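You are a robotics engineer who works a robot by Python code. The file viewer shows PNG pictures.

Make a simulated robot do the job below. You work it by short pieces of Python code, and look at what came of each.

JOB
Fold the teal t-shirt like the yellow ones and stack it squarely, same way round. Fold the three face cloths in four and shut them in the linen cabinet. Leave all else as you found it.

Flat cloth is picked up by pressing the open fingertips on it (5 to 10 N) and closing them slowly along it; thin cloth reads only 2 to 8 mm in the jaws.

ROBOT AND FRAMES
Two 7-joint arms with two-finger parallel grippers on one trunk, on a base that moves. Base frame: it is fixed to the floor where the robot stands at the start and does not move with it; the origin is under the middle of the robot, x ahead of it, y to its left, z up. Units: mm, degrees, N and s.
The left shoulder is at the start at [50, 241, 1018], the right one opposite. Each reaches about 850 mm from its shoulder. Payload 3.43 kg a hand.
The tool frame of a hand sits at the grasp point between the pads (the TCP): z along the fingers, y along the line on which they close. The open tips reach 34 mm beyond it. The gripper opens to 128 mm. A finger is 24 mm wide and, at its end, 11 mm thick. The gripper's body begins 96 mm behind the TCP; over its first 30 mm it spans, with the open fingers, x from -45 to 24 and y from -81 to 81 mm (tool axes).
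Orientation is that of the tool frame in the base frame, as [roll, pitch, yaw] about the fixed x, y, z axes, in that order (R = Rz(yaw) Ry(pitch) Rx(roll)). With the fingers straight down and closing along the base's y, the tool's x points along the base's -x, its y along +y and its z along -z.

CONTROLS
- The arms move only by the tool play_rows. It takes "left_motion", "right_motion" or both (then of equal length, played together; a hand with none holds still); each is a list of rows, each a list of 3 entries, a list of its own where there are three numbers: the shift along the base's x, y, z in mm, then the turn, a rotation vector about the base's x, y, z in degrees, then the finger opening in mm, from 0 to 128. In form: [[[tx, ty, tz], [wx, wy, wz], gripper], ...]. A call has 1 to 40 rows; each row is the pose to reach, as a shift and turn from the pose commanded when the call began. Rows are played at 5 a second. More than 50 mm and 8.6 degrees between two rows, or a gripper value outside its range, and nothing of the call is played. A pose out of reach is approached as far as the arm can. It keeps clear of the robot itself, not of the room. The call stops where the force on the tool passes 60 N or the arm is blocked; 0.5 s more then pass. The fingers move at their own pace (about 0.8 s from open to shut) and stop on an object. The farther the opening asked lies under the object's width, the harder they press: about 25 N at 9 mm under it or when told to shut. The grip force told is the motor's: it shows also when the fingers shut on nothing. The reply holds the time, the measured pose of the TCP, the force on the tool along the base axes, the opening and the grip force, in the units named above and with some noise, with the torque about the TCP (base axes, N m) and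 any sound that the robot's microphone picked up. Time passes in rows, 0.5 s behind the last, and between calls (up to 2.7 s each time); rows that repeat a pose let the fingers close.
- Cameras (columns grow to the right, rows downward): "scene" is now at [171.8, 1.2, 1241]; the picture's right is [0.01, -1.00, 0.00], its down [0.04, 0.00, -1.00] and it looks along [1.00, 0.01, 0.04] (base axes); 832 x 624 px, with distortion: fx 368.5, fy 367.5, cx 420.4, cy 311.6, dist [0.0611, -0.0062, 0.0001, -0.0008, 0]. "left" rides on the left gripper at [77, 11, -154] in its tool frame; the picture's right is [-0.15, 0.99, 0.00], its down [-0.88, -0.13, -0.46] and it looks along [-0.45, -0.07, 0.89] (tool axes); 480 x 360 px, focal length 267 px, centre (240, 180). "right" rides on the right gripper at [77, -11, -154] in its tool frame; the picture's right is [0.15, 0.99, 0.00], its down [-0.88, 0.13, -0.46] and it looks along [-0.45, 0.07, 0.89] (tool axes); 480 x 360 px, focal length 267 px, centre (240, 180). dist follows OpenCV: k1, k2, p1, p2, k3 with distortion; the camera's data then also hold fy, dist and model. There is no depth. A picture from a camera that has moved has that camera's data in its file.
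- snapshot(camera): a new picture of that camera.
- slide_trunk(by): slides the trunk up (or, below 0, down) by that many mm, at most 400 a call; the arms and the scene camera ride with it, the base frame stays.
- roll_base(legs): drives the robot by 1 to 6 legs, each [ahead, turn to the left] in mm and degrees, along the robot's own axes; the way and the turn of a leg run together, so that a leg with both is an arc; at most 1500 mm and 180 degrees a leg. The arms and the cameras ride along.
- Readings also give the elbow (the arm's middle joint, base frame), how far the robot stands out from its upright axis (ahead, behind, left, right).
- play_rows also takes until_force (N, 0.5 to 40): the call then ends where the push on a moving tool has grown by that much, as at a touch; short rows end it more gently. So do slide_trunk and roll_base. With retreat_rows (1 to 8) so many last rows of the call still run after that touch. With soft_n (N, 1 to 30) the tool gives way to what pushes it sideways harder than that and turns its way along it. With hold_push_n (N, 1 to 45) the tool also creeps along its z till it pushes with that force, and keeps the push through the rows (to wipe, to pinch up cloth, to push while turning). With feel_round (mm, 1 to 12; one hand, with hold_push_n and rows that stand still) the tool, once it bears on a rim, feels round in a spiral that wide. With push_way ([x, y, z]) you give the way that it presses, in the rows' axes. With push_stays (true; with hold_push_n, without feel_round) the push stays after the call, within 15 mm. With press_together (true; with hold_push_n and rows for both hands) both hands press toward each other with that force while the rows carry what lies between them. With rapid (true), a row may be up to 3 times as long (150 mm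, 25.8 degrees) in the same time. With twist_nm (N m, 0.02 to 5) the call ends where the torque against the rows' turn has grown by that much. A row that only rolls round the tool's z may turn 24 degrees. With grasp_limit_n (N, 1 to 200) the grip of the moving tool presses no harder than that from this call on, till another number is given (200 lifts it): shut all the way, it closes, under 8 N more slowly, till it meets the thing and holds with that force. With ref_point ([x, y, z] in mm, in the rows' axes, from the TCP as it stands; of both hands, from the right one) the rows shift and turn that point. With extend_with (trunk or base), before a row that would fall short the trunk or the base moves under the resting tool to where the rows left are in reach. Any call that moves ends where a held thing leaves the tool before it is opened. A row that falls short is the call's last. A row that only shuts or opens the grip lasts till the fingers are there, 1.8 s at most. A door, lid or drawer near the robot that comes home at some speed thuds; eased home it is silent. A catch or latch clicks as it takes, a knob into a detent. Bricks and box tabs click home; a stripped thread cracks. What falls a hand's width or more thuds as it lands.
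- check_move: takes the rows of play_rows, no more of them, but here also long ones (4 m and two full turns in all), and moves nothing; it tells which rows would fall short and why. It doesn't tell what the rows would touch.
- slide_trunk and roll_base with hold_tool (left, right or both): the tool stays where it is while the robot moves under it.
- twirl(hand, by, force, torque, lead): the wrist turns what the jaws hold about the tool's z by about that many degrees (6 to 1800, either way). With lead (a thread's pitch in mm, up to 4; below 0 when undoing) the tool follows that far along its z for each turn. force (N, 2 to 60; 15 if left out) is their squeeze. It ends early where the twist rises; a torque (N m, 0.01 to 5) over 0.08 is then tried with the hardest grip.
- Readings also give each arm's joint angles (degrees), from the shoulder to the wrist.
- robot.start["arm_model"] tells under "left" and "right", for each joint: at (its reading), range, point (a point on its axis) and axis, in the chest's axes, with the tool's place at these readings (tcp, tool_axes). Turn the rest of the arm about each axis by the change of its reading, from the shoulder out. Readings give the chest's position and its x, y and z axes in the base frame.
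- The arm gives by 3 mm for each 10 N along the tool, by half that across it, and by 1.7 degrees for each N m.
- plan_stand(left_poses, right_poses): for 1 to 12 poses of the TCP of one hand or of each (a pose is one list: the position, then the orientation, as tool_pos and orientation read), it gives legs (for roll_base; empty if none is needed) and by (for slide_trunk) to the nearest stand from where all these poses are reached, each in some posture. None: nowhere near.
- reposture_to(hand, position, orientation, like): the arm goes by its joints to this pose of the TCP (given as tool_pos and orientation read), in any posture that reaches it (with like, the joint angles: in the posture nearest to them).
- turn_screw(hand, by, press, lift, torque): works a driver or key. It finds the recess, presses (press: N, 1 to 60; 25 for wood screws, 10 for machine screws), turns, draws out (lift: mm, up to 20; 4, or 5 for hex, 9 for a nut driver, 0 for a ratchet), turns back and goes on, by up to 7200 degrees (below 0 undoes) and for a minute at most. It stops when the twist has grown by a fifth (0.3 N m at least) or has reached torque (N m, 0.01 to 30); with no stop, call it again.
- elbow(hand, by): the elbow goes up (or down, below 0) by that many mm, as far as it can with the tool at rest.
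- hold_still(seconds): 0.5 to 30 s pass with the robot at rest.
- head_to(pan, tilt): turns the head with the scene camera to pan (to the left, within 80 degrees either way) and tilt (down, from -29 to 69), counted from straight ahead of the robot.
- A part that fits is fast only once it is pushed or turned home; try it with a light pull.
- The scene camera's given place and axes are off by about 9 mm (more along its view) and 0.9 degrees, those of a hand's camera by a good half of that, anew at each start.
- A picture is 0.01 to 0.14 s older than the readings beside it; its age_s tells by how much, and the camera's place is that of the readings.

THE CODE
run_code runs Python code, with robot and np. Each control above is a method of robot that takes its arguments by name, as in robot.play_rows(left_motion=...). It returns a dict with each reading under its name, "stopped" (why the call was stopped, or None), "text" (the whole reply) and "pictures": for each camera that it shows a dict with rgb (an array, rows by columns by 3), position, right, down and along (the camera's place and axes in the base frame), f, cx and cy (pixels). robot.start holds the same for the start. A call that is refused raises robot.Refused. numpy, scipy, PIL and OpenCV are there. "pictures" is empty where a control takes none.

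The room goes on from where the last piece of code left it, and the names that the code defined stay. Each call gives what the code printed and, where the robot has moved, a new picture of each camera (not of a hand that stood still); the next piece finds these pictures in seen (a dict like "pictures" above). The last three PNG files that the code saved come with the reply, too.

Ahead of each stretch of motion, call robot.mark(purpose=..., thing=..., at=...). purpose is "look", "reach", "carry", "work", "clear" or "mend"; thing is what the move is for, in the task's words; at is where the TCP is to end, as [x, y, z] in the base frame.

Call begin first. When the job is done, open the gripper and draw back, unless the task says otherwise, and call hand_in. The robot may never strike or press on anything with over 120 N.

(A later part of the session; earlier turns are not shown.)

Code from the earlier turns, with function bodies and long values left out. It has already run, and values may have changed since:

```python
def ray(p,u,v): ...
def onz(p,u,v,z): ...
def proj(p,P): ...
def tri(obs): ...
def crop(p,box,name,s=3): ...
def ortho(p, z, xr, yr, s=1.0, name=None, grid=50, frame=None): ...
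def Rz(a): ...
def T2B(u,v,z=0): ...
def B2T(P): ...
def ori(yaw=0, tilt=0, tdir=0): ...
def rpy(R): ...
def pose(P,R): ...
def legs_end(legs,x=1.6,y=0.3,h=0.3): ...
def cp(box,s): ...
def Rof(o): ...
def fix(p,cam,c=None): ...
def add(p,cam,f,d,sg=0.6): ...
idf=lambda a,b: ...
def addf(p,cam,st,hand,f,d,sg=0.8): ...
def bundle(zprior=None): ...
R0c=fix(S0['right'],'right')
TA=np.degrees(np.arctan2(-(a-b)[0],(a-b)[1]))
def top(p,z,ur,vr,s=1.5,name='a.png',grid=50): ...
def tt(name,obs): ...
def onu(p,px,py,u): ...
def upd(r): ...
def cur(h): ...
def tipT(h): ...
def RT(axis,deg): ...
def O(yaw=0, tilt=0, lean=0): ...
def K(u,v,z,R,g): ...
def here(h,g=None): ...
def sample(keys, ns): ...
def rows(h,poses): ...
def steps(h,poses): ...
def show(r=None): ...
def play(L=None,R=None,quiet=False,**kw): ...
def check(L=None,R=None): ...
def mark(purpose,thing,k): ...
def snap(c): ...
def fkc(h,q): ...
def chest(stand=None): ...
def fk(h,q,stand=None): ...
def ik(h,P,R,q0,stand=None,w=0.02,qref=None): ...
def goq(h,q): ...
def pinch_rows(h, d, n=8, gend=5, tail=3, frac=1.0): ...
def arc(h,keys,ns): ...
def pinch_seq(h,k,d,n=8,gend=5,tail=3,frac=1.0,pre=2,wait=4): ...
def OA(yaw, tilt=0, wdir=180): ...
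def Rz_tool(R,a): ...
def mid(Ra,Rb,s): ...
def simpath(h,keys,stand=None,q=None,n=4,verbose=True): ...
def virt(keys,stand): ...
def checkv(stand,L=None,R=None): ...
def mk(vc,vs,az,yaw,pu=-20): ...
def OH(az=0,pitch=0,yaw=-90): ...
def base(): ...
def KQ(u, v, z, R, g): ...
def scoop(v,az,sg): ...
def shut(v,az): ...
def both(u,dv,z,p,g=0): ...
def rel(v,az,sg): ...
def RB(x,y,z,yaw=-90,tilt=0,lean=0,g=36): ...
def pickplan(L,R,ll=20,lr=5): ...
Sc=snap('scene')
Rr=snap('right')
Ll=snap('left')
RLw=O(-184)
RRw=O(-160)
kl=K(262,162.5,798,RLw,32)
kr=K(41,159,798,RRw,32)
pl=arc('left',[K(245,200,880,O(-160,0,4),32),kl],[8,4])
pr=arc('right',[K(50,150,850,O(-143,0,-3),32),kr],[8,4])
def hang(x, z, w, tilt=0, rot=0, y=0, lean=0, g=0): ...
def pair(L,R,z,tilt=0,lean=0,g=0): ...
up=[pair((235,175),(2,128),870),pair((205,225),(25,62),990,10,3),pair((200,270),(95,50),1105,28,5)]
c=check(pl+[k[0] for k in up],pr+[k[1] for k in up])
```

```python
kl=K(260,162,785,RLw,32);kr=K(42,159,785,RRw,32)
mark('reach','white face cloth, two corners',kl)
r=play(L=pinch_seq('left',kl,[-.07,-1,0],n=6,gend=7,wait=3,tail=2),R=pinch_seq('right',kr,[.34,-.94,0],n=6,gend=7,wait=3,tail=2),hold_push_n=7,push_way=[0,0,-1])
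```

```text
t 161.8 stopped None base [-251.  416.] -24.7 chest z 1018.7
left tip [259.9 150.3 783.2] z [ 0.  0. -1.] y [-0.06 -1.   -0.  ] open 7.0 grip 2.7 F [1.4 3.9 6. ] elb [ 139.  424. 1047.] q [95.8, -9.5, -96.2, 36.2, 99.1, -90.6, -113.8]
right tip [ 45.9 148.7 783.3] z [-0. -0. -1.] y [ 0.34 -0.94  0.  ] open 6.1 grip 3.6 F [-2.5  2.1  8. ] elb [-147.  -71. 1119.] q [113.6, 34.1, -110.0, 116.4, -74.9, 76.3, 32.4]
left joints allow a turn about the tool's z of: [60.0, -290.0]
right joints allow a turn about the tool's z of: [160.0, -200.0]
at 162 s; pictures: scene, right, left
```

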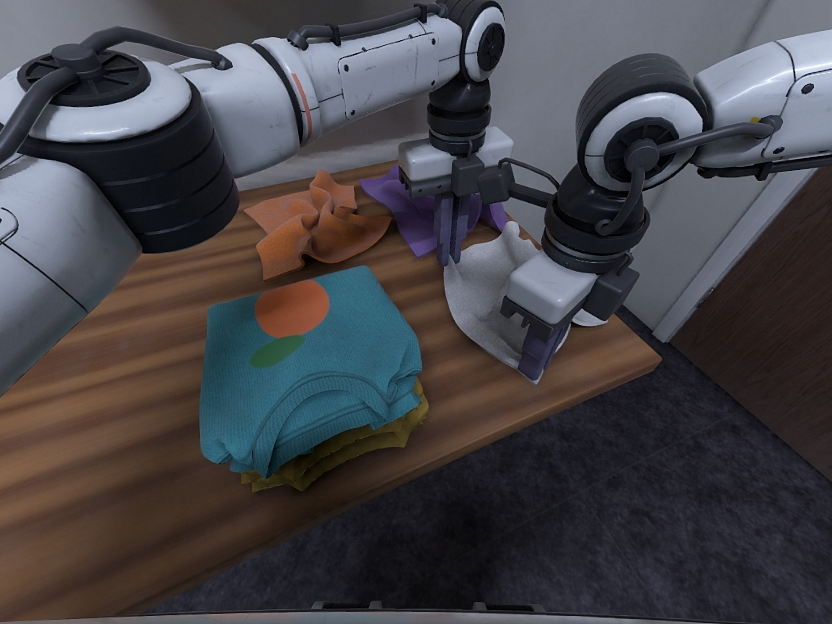

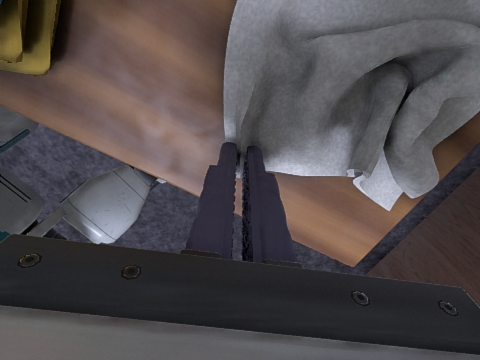

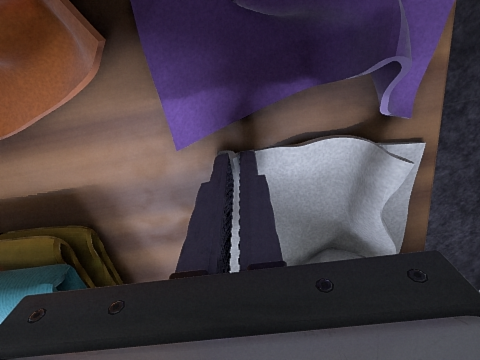

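```python
def pairw(m,a,w,z,tilt=0,lean=0,g=0):
    # m middle (u,v); a = heading of the pair in the table frame
    e=np.array([-np.sin(np.radians(a)),np.cos(np.radians(a))]); m=np.array(m,float)
    return K(*(m+e*w/2),z,RT('z',a)@O(-90,tilt,lean),g),K(*(m-e*w/2),z,RT('z',a)@O(-90,tilt,-lean),g)
def play2(ks,ns,purpose,thing,extra=None,**kw):
    pl,pr=arc('left',[k[0] for k in ks],ns),arc('right',[k[1] for k in ks],ns)
    sl,sr=steps('left',pl),steps('right',pr)
    if max(sl[0],sr[0])>50 or max(sl[1],sr[1])>8.6: print('too big',sl,sr); return None
    ex=extra or []
    c=robot.check_move(left_motion=rows('left',pl+[k[0] for k in ex]),right_motion=rows('right',pr+[k[1] for k in ex]))
    if 'short' in c['text']: print(c['text']); return None
    mark(purpose,thing,pl[-1]); return play(L=pl,R=pr,**kw)
up=[pairw((122,152),-79,226,870),pairw((115,145),-50,230,990,10,3),pairw((148,162),-26,230,1100,28,5)]
play2(up,[4,6,6],'carry','white face cloth')
```

```text
t 165.6 stopped None base [-251.  416.] -24.7 chest z 1019.1
left tip [ 197.8  264.7 1096. ] z [ 0.39 -0.28 -0.88] y [ 0.81 -0.35  0.47] open 4.0 grip 25.3 F [ 2.3  1.6 -0.5] elb [ 134.  613. 1218.] q [132.0, 22.3, -83.4, 89.4, 104.9, -97.0, -19.3]
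right tip [  98.    57.8 1096.4] z [ 0.46 -0.14 -0.88] y [ 0.77 -0.42  0.47] open 5.8 grip 3.5 F [-0.7 -0.2 -0.5] elb [-232.  -71. 1193.] q [135.6, 42.2, -87.5, 98.3, -73.0, 98.9, -28.0]
left joints allow a turn about the tool's z of: [150.0, -210.0]
right joints allow a turn about the tool's z of: [210.0, -140.0]
at 166 s; pictures: scene, right, left
```

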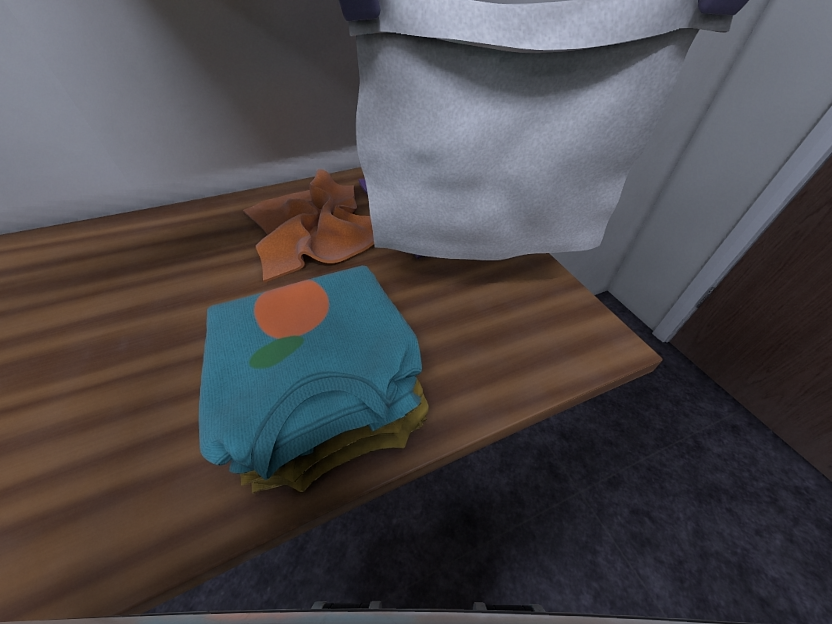

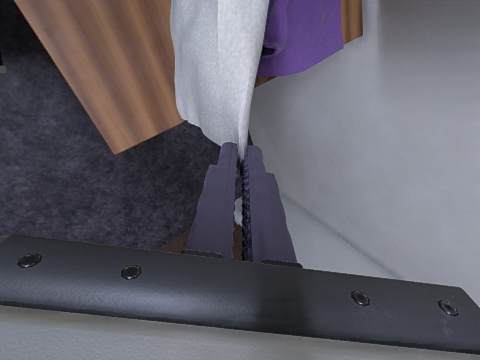

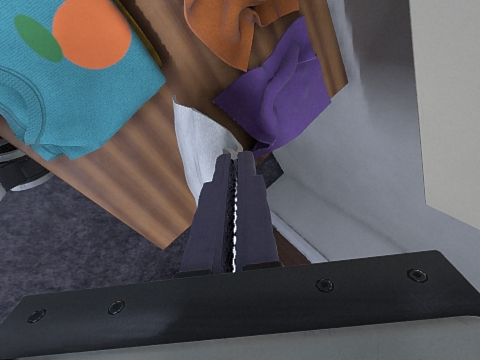

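```python
Sc=snap('scene');Rr=snap('right');Ll=snap('left')
tt('BL',[(Sc,377,247),(Ll,174,97)]);tt('BR',[(Sc,600,246),(Rr,178,108)])
def laykeys(vc,ub,w=230,S=262,tail=41):
    L=S-tail; h=S/2
    return [pairw((ub-35,vc),0,w,780+L+25,20,3),pairw((ub-15,vc),0,w,780+L-5,18,3),pairw((ub+70,vc),0,w,780+L-55,12,3),pairw((ub+h+30,vc),0,w,780+L-h+2,8,3),
            pairw((ub+h-15,vc),0,w,780+L-h-8,5,3),pairw((ub+tail+22,vc),0,w,825,0,3),pairw((ub+tail,vc),0,w,796,0,3)]
for hd in (15,22,28):
    ks=laykeys(645,125); print(hd,checkv((-251,416,hd,1018),[k[0] for k in ks],[k[1] for k in ks])[:250])
```

```text
BL [220.7 266.7 874. ] [0.9, 0.9]
BR [105.5  51.5 888.9] [5.6, 5.6]
15 every row is in reach
22 every row is in reach
28 every row is in reach
at 167 s; pictures: scene
```

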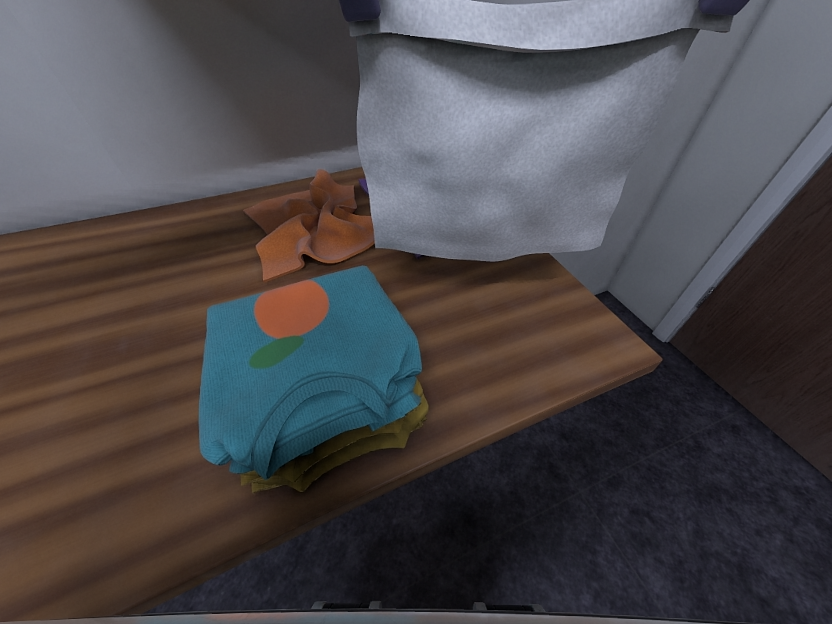

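```python
vc=630
mark('carry','white face cloth',K(40,vc+115,1030,O(),0))
r=upd(robot.roll_base(legs=[[0,49]])); show(r)
ks=[pairw((110,vc-10),10,230,1085,24,4),pairw((22,vc),0,230,1025,18,3),pairw((32,vc),0,230,998,16,3),pairw((115,vc),0,230,945,12,3),pairw((200,vc),0,230,868,8,3)]
rest=[pairw((150,vc),0,230,860,5,3),pairw((70,vc),0,230,797,0,3)]
r=play2(ks,[4,4,2,4,5],'work','fold the white face cloth',extra=rest)
Sc=snap('scene');Rr=snap('right');Ll=snap('left')
top(Sc,783,(-20,300),(460,800),3,'a.png',20)
```

```text
t 170.1 stopped None base [-250.  417.] 23.2 chest z 1018.9
left tip [ 162.4  646.7 1095.9] z [ 0.47  0.1  -0.88] y [0.8  0.37 0.47] open 3.9 grip 24.6 F [-1.1  2.7 -0.1] elb [-142.  833. 1221.] q [132.9, 22.4, -84.7, 89.4, 105.7, -96.2, -19.5]
right tip [ 249.   433.4 1096.7] z [ 0.41  0.24 -0.88] y [0.83 0.29 0.47] open 5.7 grip 3.5 F [-0.5  0.6  0. ] elb [ 122.  103. 1193.] q [135.6, 42.3, -87.5, 98.3, -73.1, 98.9, -28.0]
right hand would fall short: row 5, 6, 7, 8, 9, 10, 11, 12 (row 5: the arm would meet the robot's body; short by 7.0 mm and 1.0 degrees; another posture of the arm reaches the last pose; with extend_with the robot looks for a place from which the rows are in reach)
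at 170 s; pictures: scene, right, left, a.png
```

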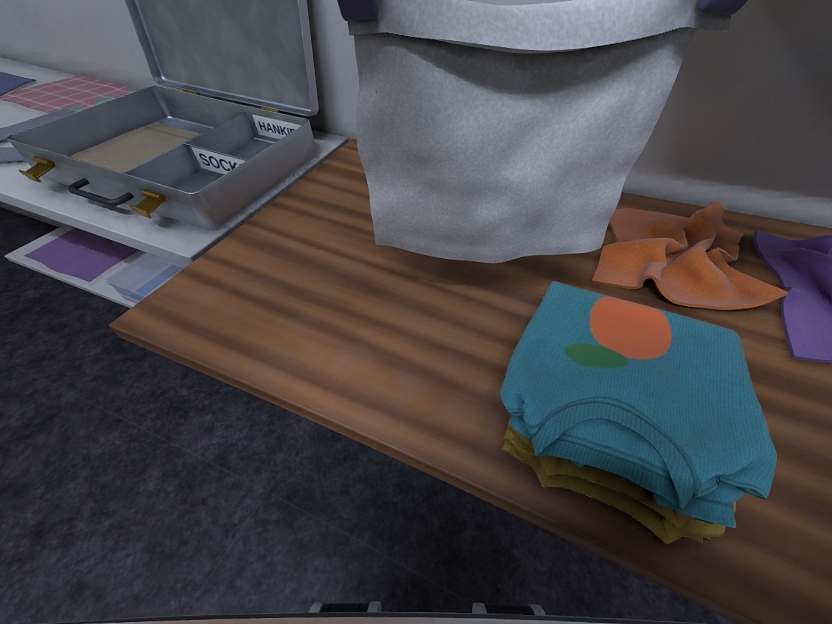

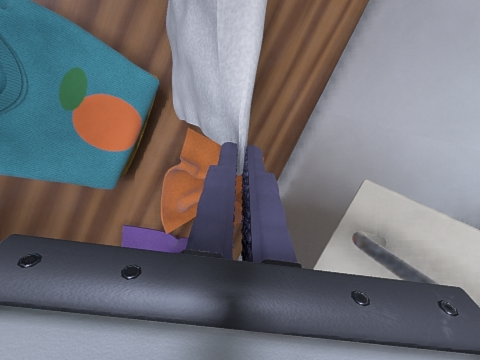

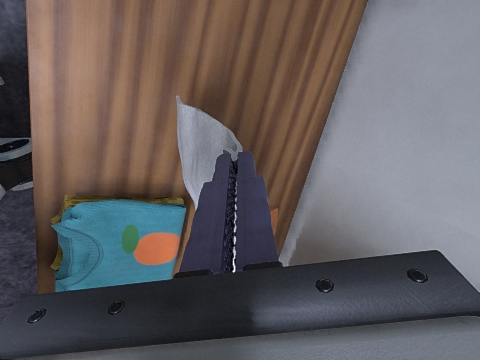

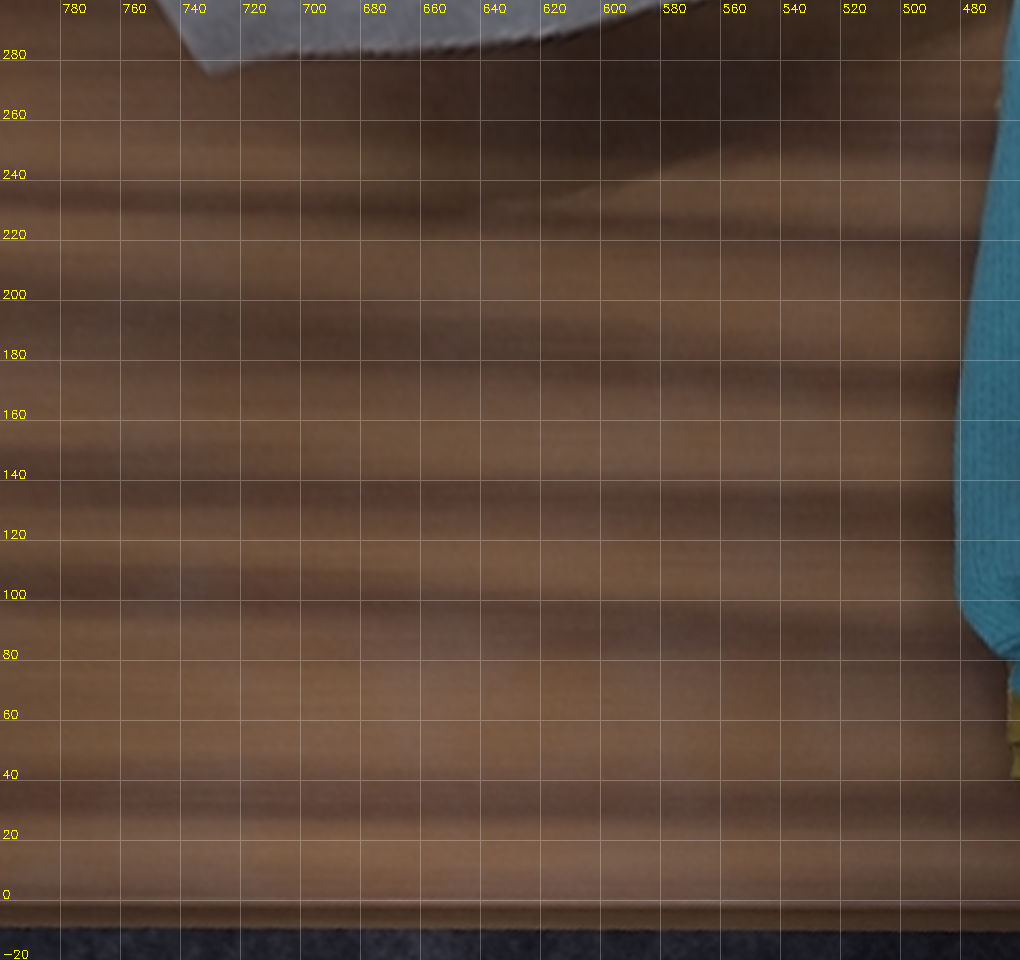

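```python
def lay1(ub,vc,t,l,w=230):
    return [pairw((ub+90,vc-10),10,w,1075,15,4),pairw((ub-8,vc),0,w,1020,t,l),pairw((ub+2,vc),0,w,998,t,l),pairw((ub+85,vc),0,w,945,t,l/2),pairw((ub+170,vc),0,w,868,5,3)]
for ub in (30,50,70):
    for t,l in ((0,4),(0,12),(-8,8)):
        ks=lay1(ub,vc,t,l)+[pairw((ub+120,vc),0,230,860,5,3),pairw((ub+40,vc),0,230,797,0,3)]
        print(ub,t,l,robot.check_move(left_motion=rows('left',[k[0] for k in ks]),right_motion=rows('right',[k[1] for k in ks]))['text'][:150])
```

```text
30 0 4 every row is in reach
30 0 12 every row is in reach
30 -8 8 every row is in reach
50 0 4 every row is in reach
50 0 12 every row is in reach
50 -8 8 every row is in reach
70 0 4 every row is in reach
70 0 12 every row is in reach
70 -8 8 every row is in reach
at 172 s; pictures: scene
```

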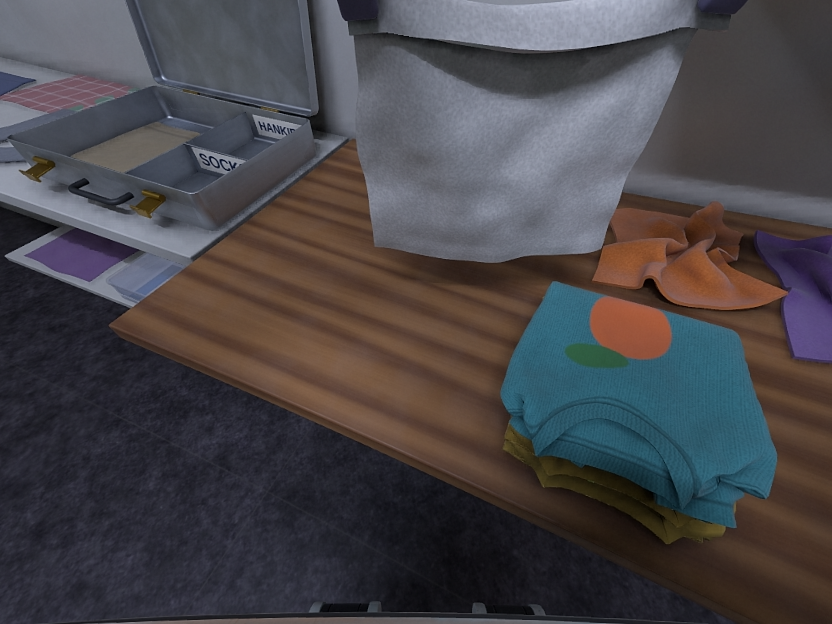

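```python
r=play2(lay1(35,vc,0,4),[5,4,2,4,5],'work','fold the white face cloth')
Sc=snap('scene');Rr=snap('right');Ll=snap('left')
top(Sc,783,(-20,300),(460,800),3,'a.png',20)
```

```text
t 176.3 stopped None base [-251.  417.] 23.2 chest z 1019.7
left tip [204.9 745.1 867.8] z [ 0.08 -0.05 -1.  ] y [1.   0.   0.08] open 3.9 grip 24.7 F [-0.9  1.4 -1.7] elb [ -94.  873. 1108.] q [108.4, 25.8, -98.0, 75.4, 106.6, -88.8, -64.0]
right tip [205.1 514.9 868.1] z [ 0.09  0.05 -0.99] y [ 1.   -0.01  0.09] open 5.7 grip 3.4 F [-1.7  0.3  0.4] elb [ 173.  200. 1147.] q [117.4, 27.2, -103.0, 99.3, -71.1, 83.6, 2.6]
left joints allow a turn about the tool's z of: [110.0, -250.0]
right joints allow a turn about the tool's z of: [190.0, -170.0]
at 176 s; pictures: scene, right, left, a.png
```

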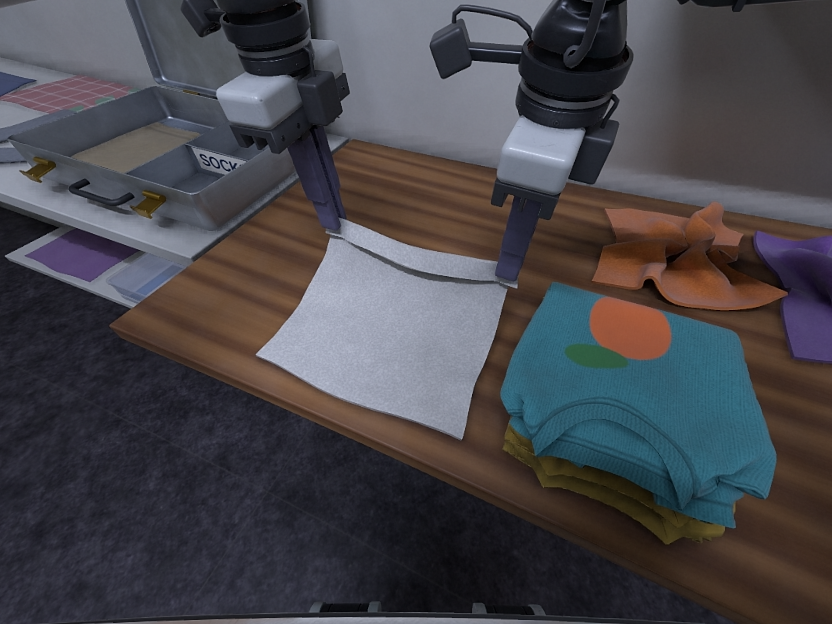

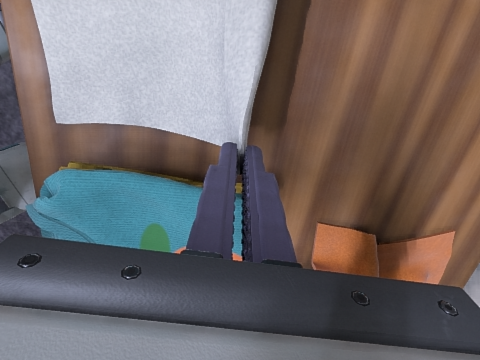

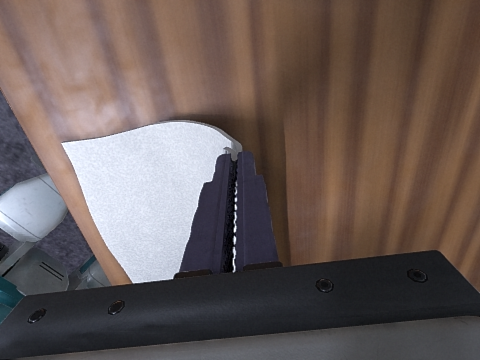

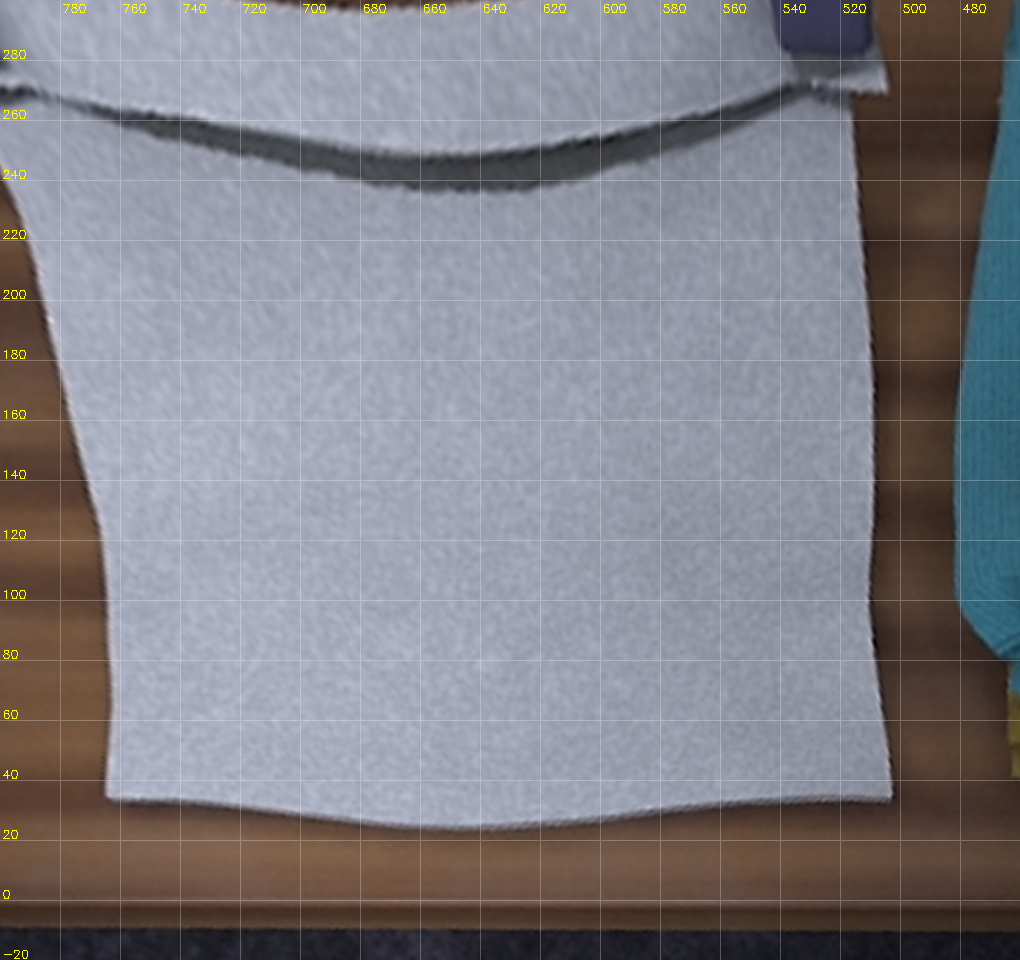

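```python
vc=633
r=play2([pairw((155,vc),0,231,868,3,3),pairw((100,vc),0,231,840,0,2),pairw((69,vc),0,231,796,0,0)],[3,3,4],'work','fold the white face cloth')
Sc=snap('scene');Rr=snap('right');Ll=snap('left')
top(Sc,787,(-20,240),(460,800),3,'a.png',20)
top(Ll,785,(-10,190),(680,820),4,'b.png',10)
top(Rr,785,(-10,190),(470,610),4,'c.png',10)
```

```text
t 181.5 stopped None base [-250.  417.] 23.2 chest z 1018.5
left tip [ 69.2 748.2 796.5] z [ 0.  0. -1.] y [1. 0. 0.] open 3.9 grip 25.6 F [-1.4  0.7  0.9] elb [-170.  931. 1084.] q [107.1, 43.8, -102.1, 110.0, 101.5, -85.7, -48.7]
right tip [ 68.3 517.7 796.5] z [ 0. -0. -1.] y [1. 0. 0.] open 5.7 grip 3.4 F [-0.2  0.3  1.7] elb [ 175.  247. 1139.] q [114.7, 18.9, -104.5, 116.3, -71.2, 74.9, 24.8]
left joints allow a turn about the tool's z of: [120.0, -230.0]
right joints allow a turn about the tool's z of: [200.0, -200.0]
at 181 s; pictures: scene, right, left, a.png, b.png, c.png
```

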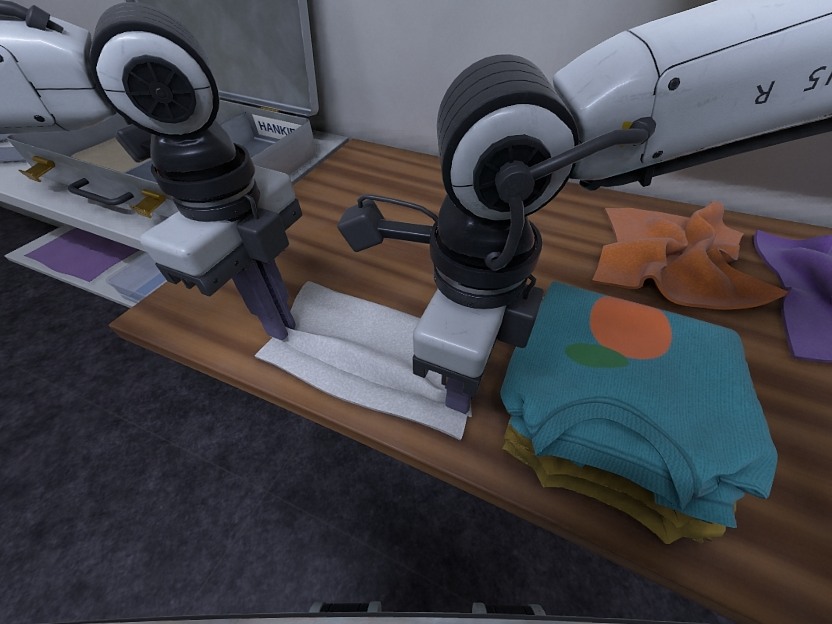

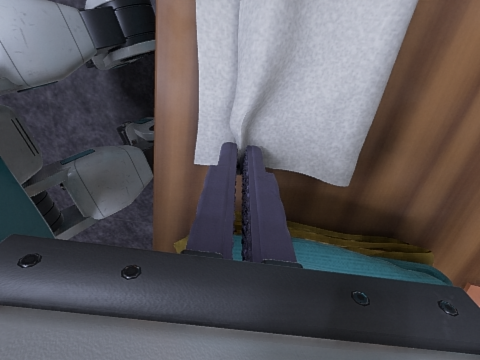

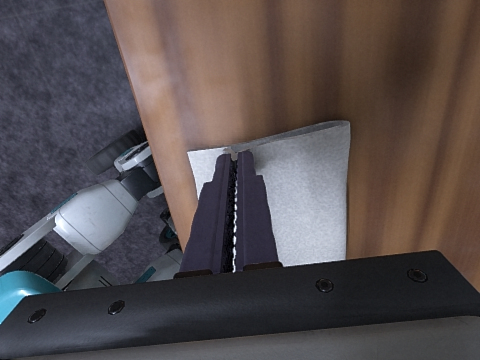

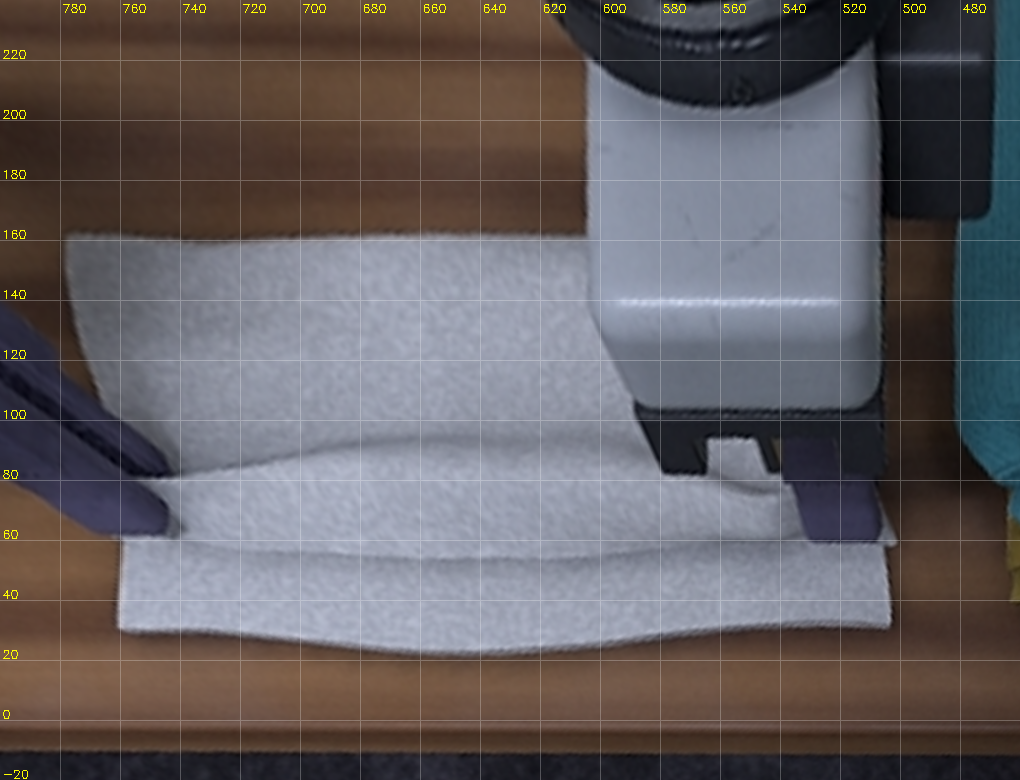

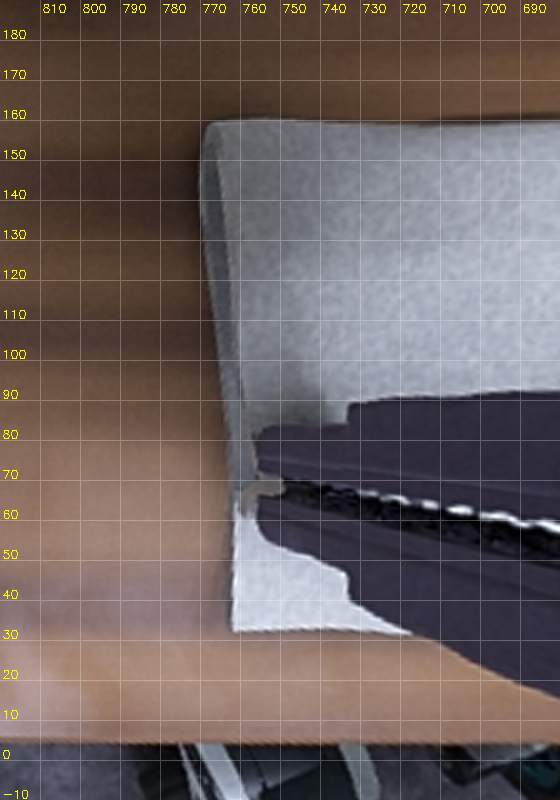

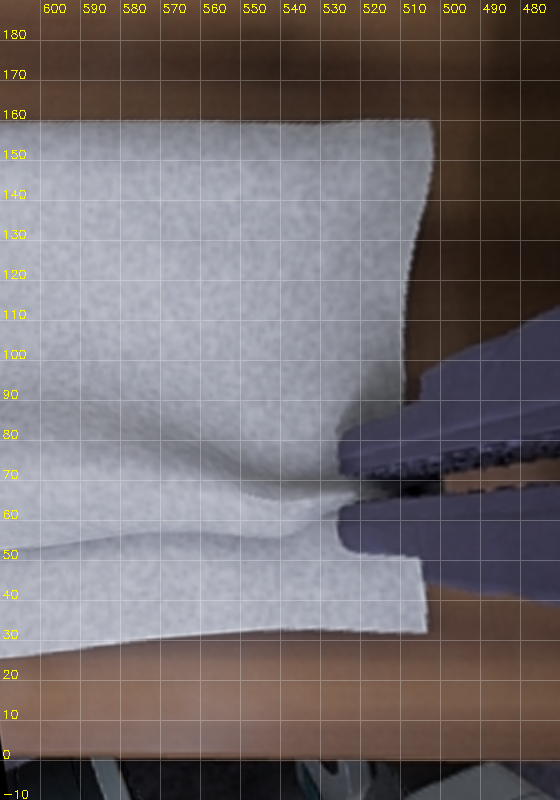

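```python
def release_keys(u,vc,w=231,z=787):
    return [pairw((u,vc),0,w,z),pairw((u-4,vc),0,w,z,g=14),pairw((u-9,vc),0,w,z,g=24),pairw((u-15,vc),0,w,z,g=36),pairw((u-17,vc),0,w,z+25,g=38)]
ks=release_keys(68,633)
ks+=[(K(85,765,860,O(-45,0,5),48),K(50,480,910,O(-85,0,-5),36)),(K(96,750,830,O(0,0,8),48),K(200,270,930,O(-75,0,-5),32))]
r=play2(ks,[2,2,2,2,2,6,7],'clear','white face cloth')
Sc=snap('scene');Rr=snap('right');Ll=snap('left')
top(Sc,787,(-20,240),(460,800),3,'a.png',20)
top(Ll,786,(-10,190),(660,820),4,'b.png',10)
```

```text
too big (np.float64(15.045744506199556), np.float64(7.543763664408932)) (np.float64(52.887320578493075), np.float64(1.4285714285714397))
at 181 s; pictures: a.png, b.png
```

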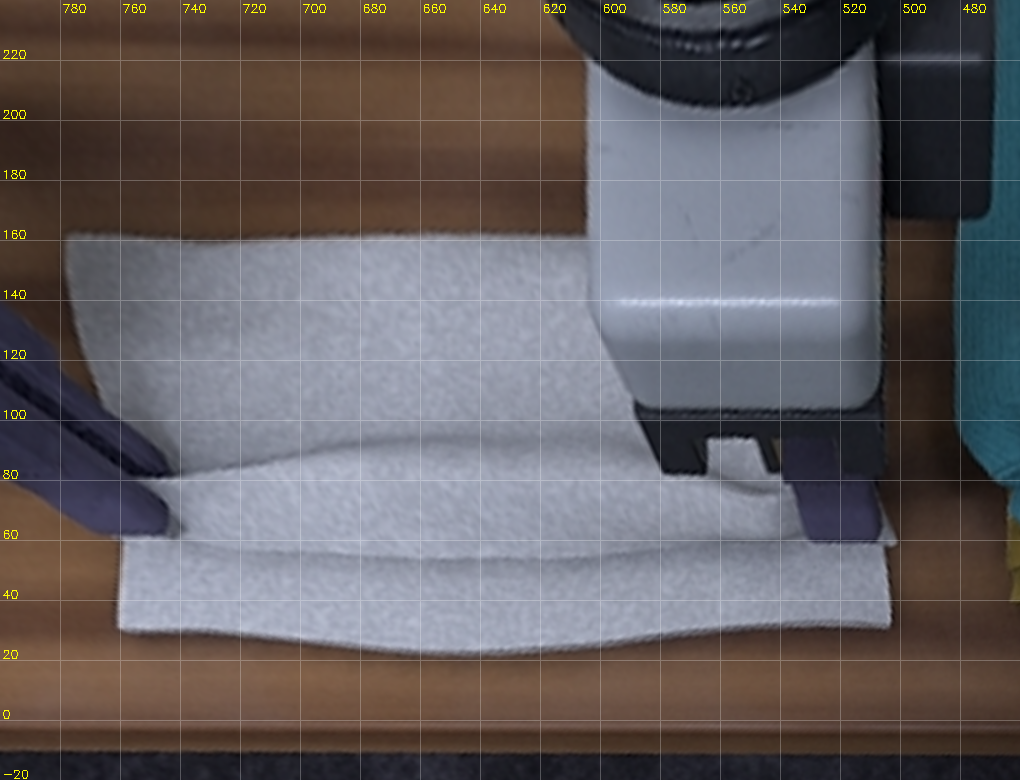

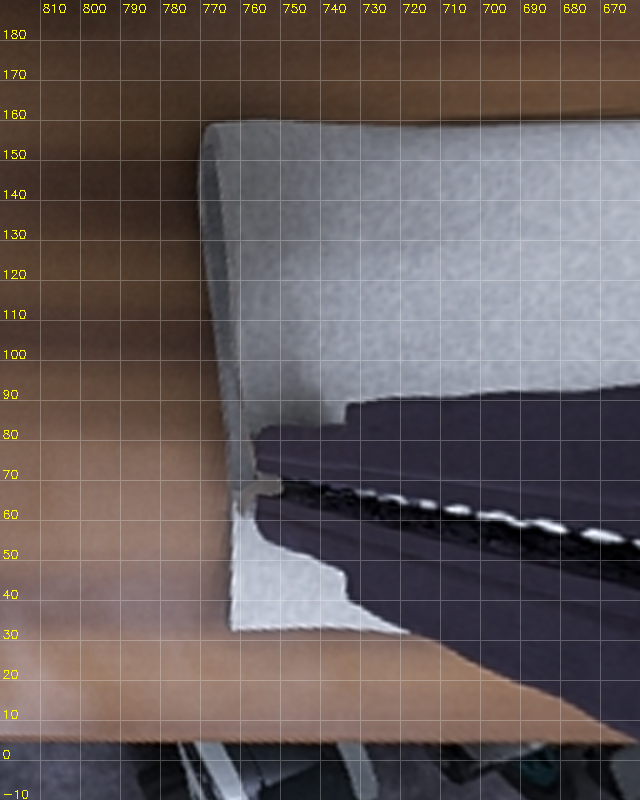

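```python
ks=release_keys(68,633)
ks+=[(K(80,765,860,O(-50,0,5),48),K(55,512,905,O(-88,0,-3),36)),(K(96,750,830,O(0,0,8),48),K(200,270,930,O(-75,0,-5),32))]
r=play2(ks,[2,2,2,2,2,5,9],'clear','white face cloth')
Sc=snap('scene');Rr=snap('right');Ll=snap('left')
top(Sc,787,(-20,240),(460,800),3,'a.png',20)
top(Ll,786,(-10,190),(660,820),4,'b.png',10)
```

```text
t 186.8 stopped None base [-250.  417.] 23.2 chest z 1019.7
left tip [ 95.3 750.7 829.4] z [-0.   -0.14 -0.99] y [ 0.    0.99 -0.14] open 47.7 grip 0.1 F [-1.1  2.4  0.1] elb [-171.  925. 1109.] q [113.1, 42.6, -106.7, 99.6, 113.4, -82.8, 30.1]
right tip [200.4 269.3 929.3] z [-0.    0.09 -1.  ] y [0.97 0.25 0.02] open 33.0 grip 0.0 F [-2.   0.7 -0.1] elb [  97.  -11. 1080.] q [120.9, 71.5, -89.9, 115.6, -65.7, 106.8, -32.6]
left joints allow a turn about the tool's z of: [200.0, -160.0]
right joints allow a turn about the tool's z of: [210.0, -140.0]
at 187 s; pictures: scene, right, left, a.png, b.png
```

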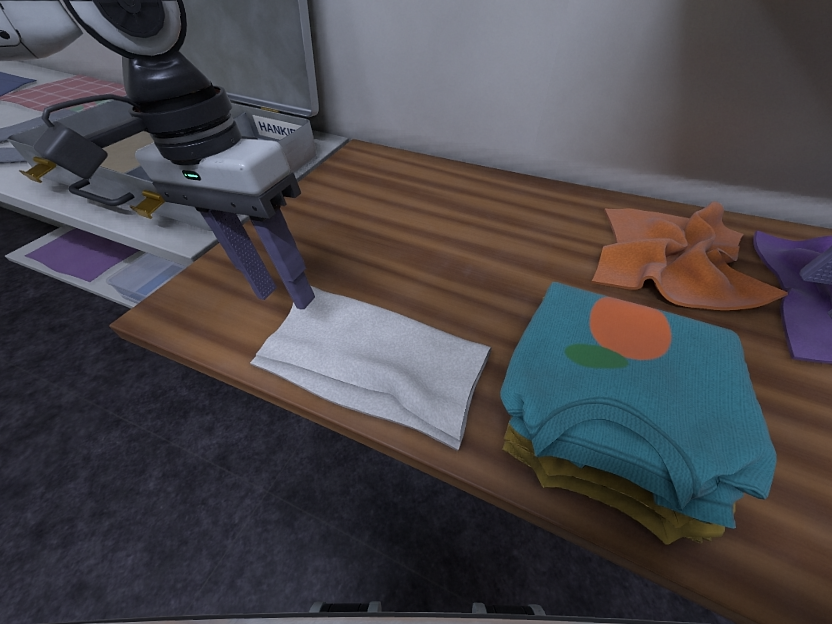

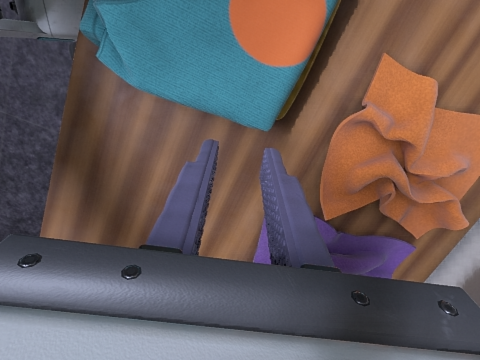

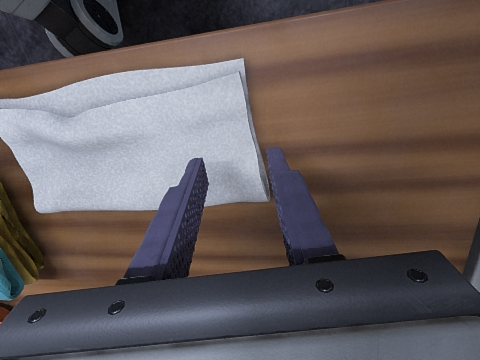

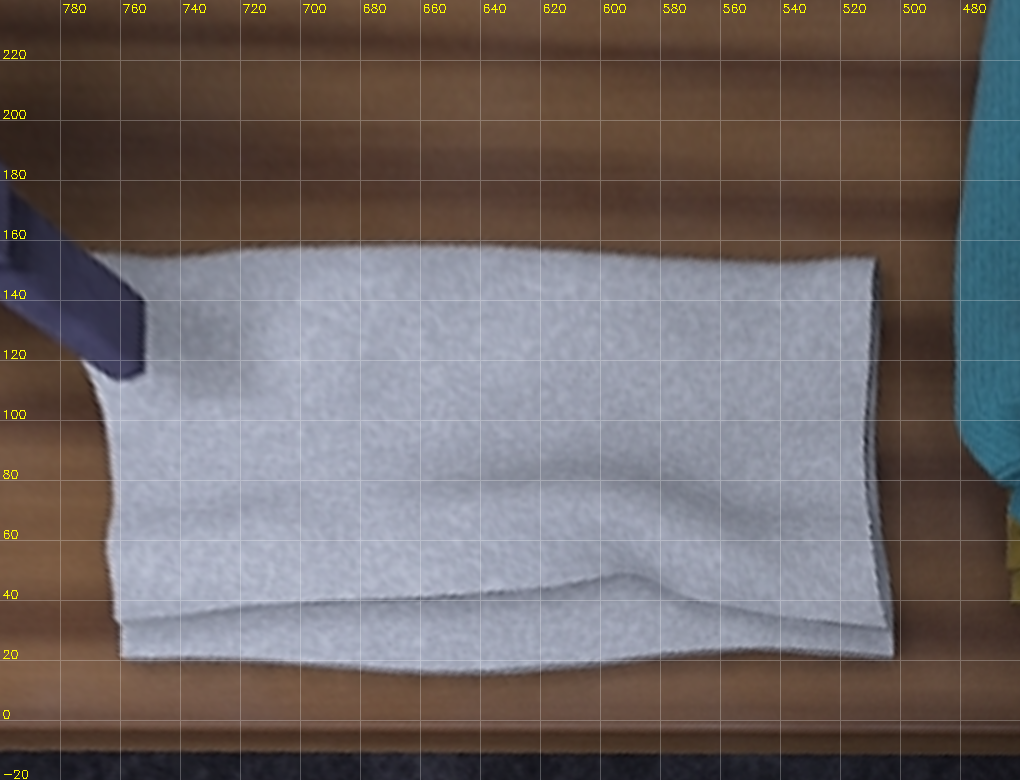

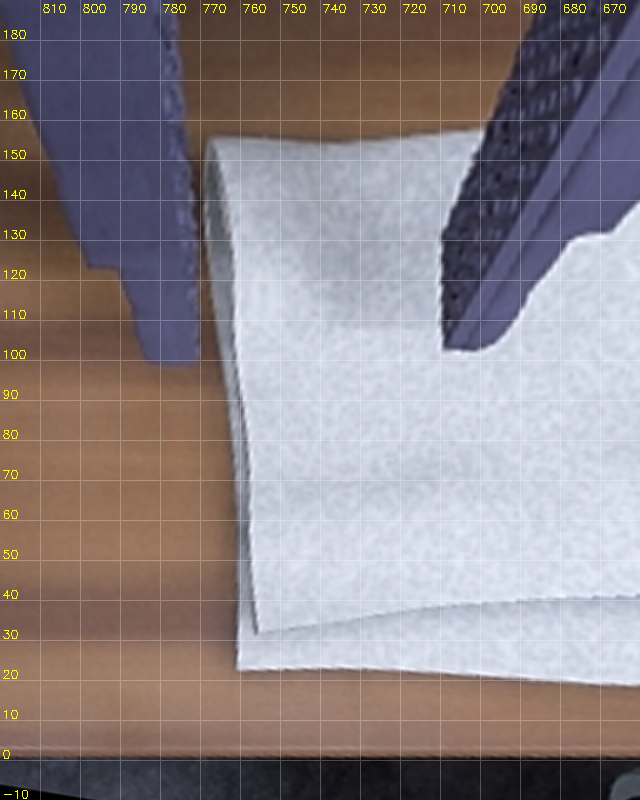

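```python
def KI(u,v,z,R,g,out,gc=None):
    # key by the inner pad's tip; out = table direction of the outer finger
    y=R[:,1]*np.sign(R[:,1]@(Rz(TA)@np.array(out,float)))
    return (T2B(u,v,z)+y*g/2-R@[0,0,34],R,float(g if gc is None else gc))
def endpinch(h,u,vedge,sg,yaw=0,g0=48,zc=787):
    vi=vedge+sg*3-sg*g0*np.cos(np.radians(8)); out=[0,sg,0]
    k=KI(u,vi,zc+1.5,O(yaw,0,sg*8),g0,out)
    seq=sample([here(h),KI(u,vi,zc+12,O(yaw,0,sg*8),g0,out),k],[2,2])+[k]*4
    gp=g0
    for g,l in ((42,8.5),(36,9.5),(30,11),(24,12.5),(18,14),(12,14),(0,14),(0,14),(0,14)):
        seq.append(KI(u,vi,zc+1.5,O(yaw,0,sg*l),max(0.4*gp+0.6*g,14),out,g)); gp=g
    return seq
seq=endpinch('left',88,762,1)
mark('reach','white face cloth, left end',seq[-1])
play(L=seq[:2],quiet=True)
r=play(L=seq[2:],hold_push_n=5,push_way=[0,0,-1])
Ll=snap('left');crop(Ll,(140,40,340,240),'a.png',5)
```

```text
t 190.7 stopped None base [-250.  417.] 23.2 chest z 1019.7
left tip [ 88.2 724.6 785.1] z [ 0.01 -0.24 -0.97] y [ 0.    0.97 -0.24] open 9.2 grip 22.4 F [-1.9  2.8  3.9] elb [-175.  936. 1079.] q [106.2, 45.2, -106.0, 103.7, 111.7, -75.4, 30.8]
right tip [200.3 269.8 929.4] z [ 0.    0.09 -1.  ] y [0.97 0.25 0.02] open 33.0 grip 0.0 F [-1.   0.1 -0.1] elb [  97.  -10. 1080.] q [120.9, 71.4, -90.0, 115.6, -65.7, 106.8, -32.4]
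left joints allow a turn about the tool's z of: [200.0, -160.0]
at 191 s; pictures: scene, left, a.png
```

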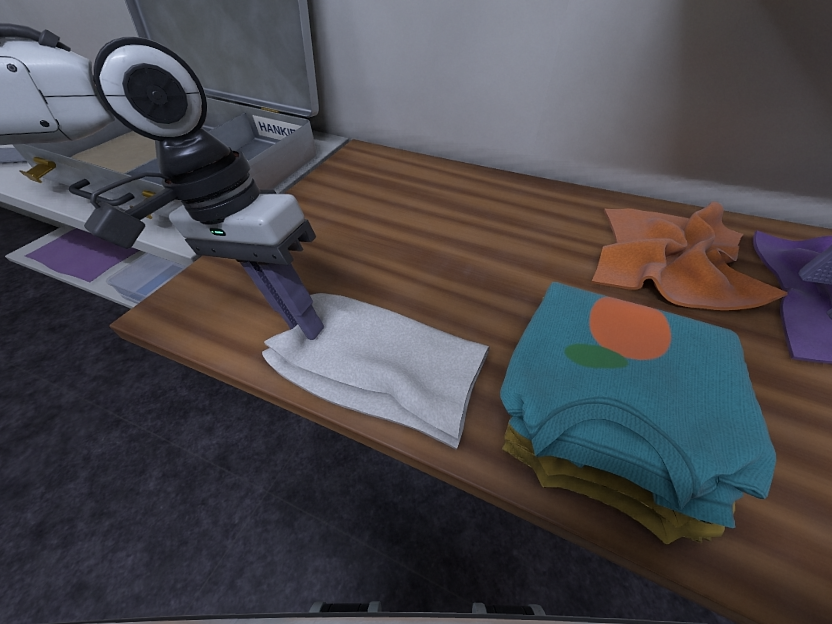

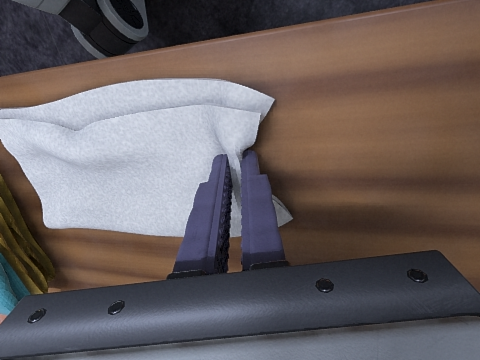

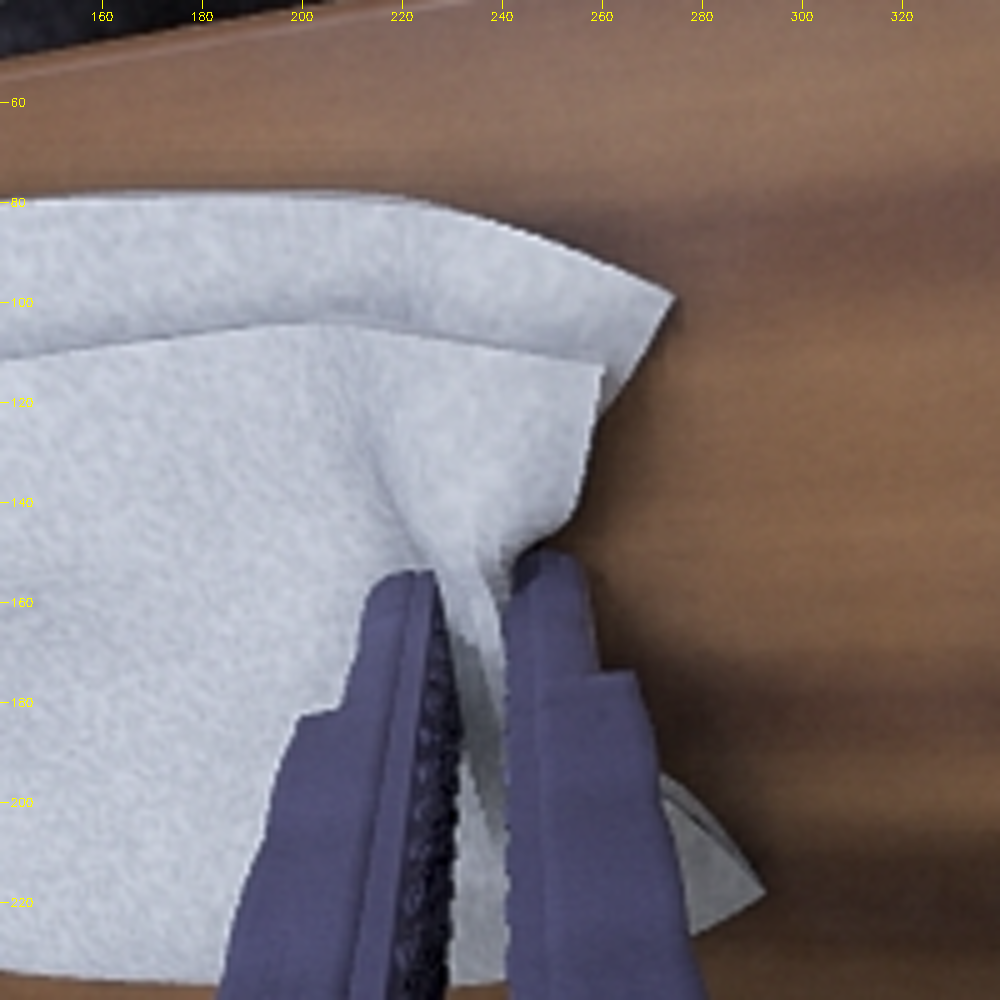

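```python
kl=[K(88,712,825,O(0,0,8),0),K(88,672,856,O(0,0,0),0),K(88,620,862,O(0,0,-10),0),K(88,570,838,O(0,0,-20),0),K(88,549,806,O(0,0,-25),0)]
pl=arc('left',kl,[3]*5); print(steps('left',pl))
c=check(pl)
if 'short' not in c['text']:
    mark('work','fold the white face cloth in four',kl[-1])
    play(L=pl)
    Sc=snap('scene');Ll=snap('left')
    top(Ll,790,(-10,190),(470,680),4,'b.png',10)
```

```text
(np.float64(22.39203502188497), np.float64(3.333333333333335))
every row is in reach
t 194.1 stopped None base [-250.  417.] 23.2 chest z 1019.2
left tip [ 87.5 548.5 803.1] z [-0.    0.41 -0.91] y [-0.    0.91  0.41] open 8.2 grip 20.5 F [-0.2  2.   1.4] elb [ -24.  694. 1157.] q [118.3, -10.4, -108.5, 93.4, 110.9, -90.3, 71.8]
right tip [200.5 269.8 929.3] z [ 0.    0.09 -1.  ] y [0.97 0.25 0.02] open 33.0 grip 0.1 F [-0.7 -0.4 -0.2] elb [  97.  -10. 1080.] q [121.0, 71.3, -89.9, 115.6, -65.7, 106.9, -32.4]
left joints allow a turn about the tool's z of: [240.0, -70.0]
at 194 s; pictures: scene, left, b.png
```

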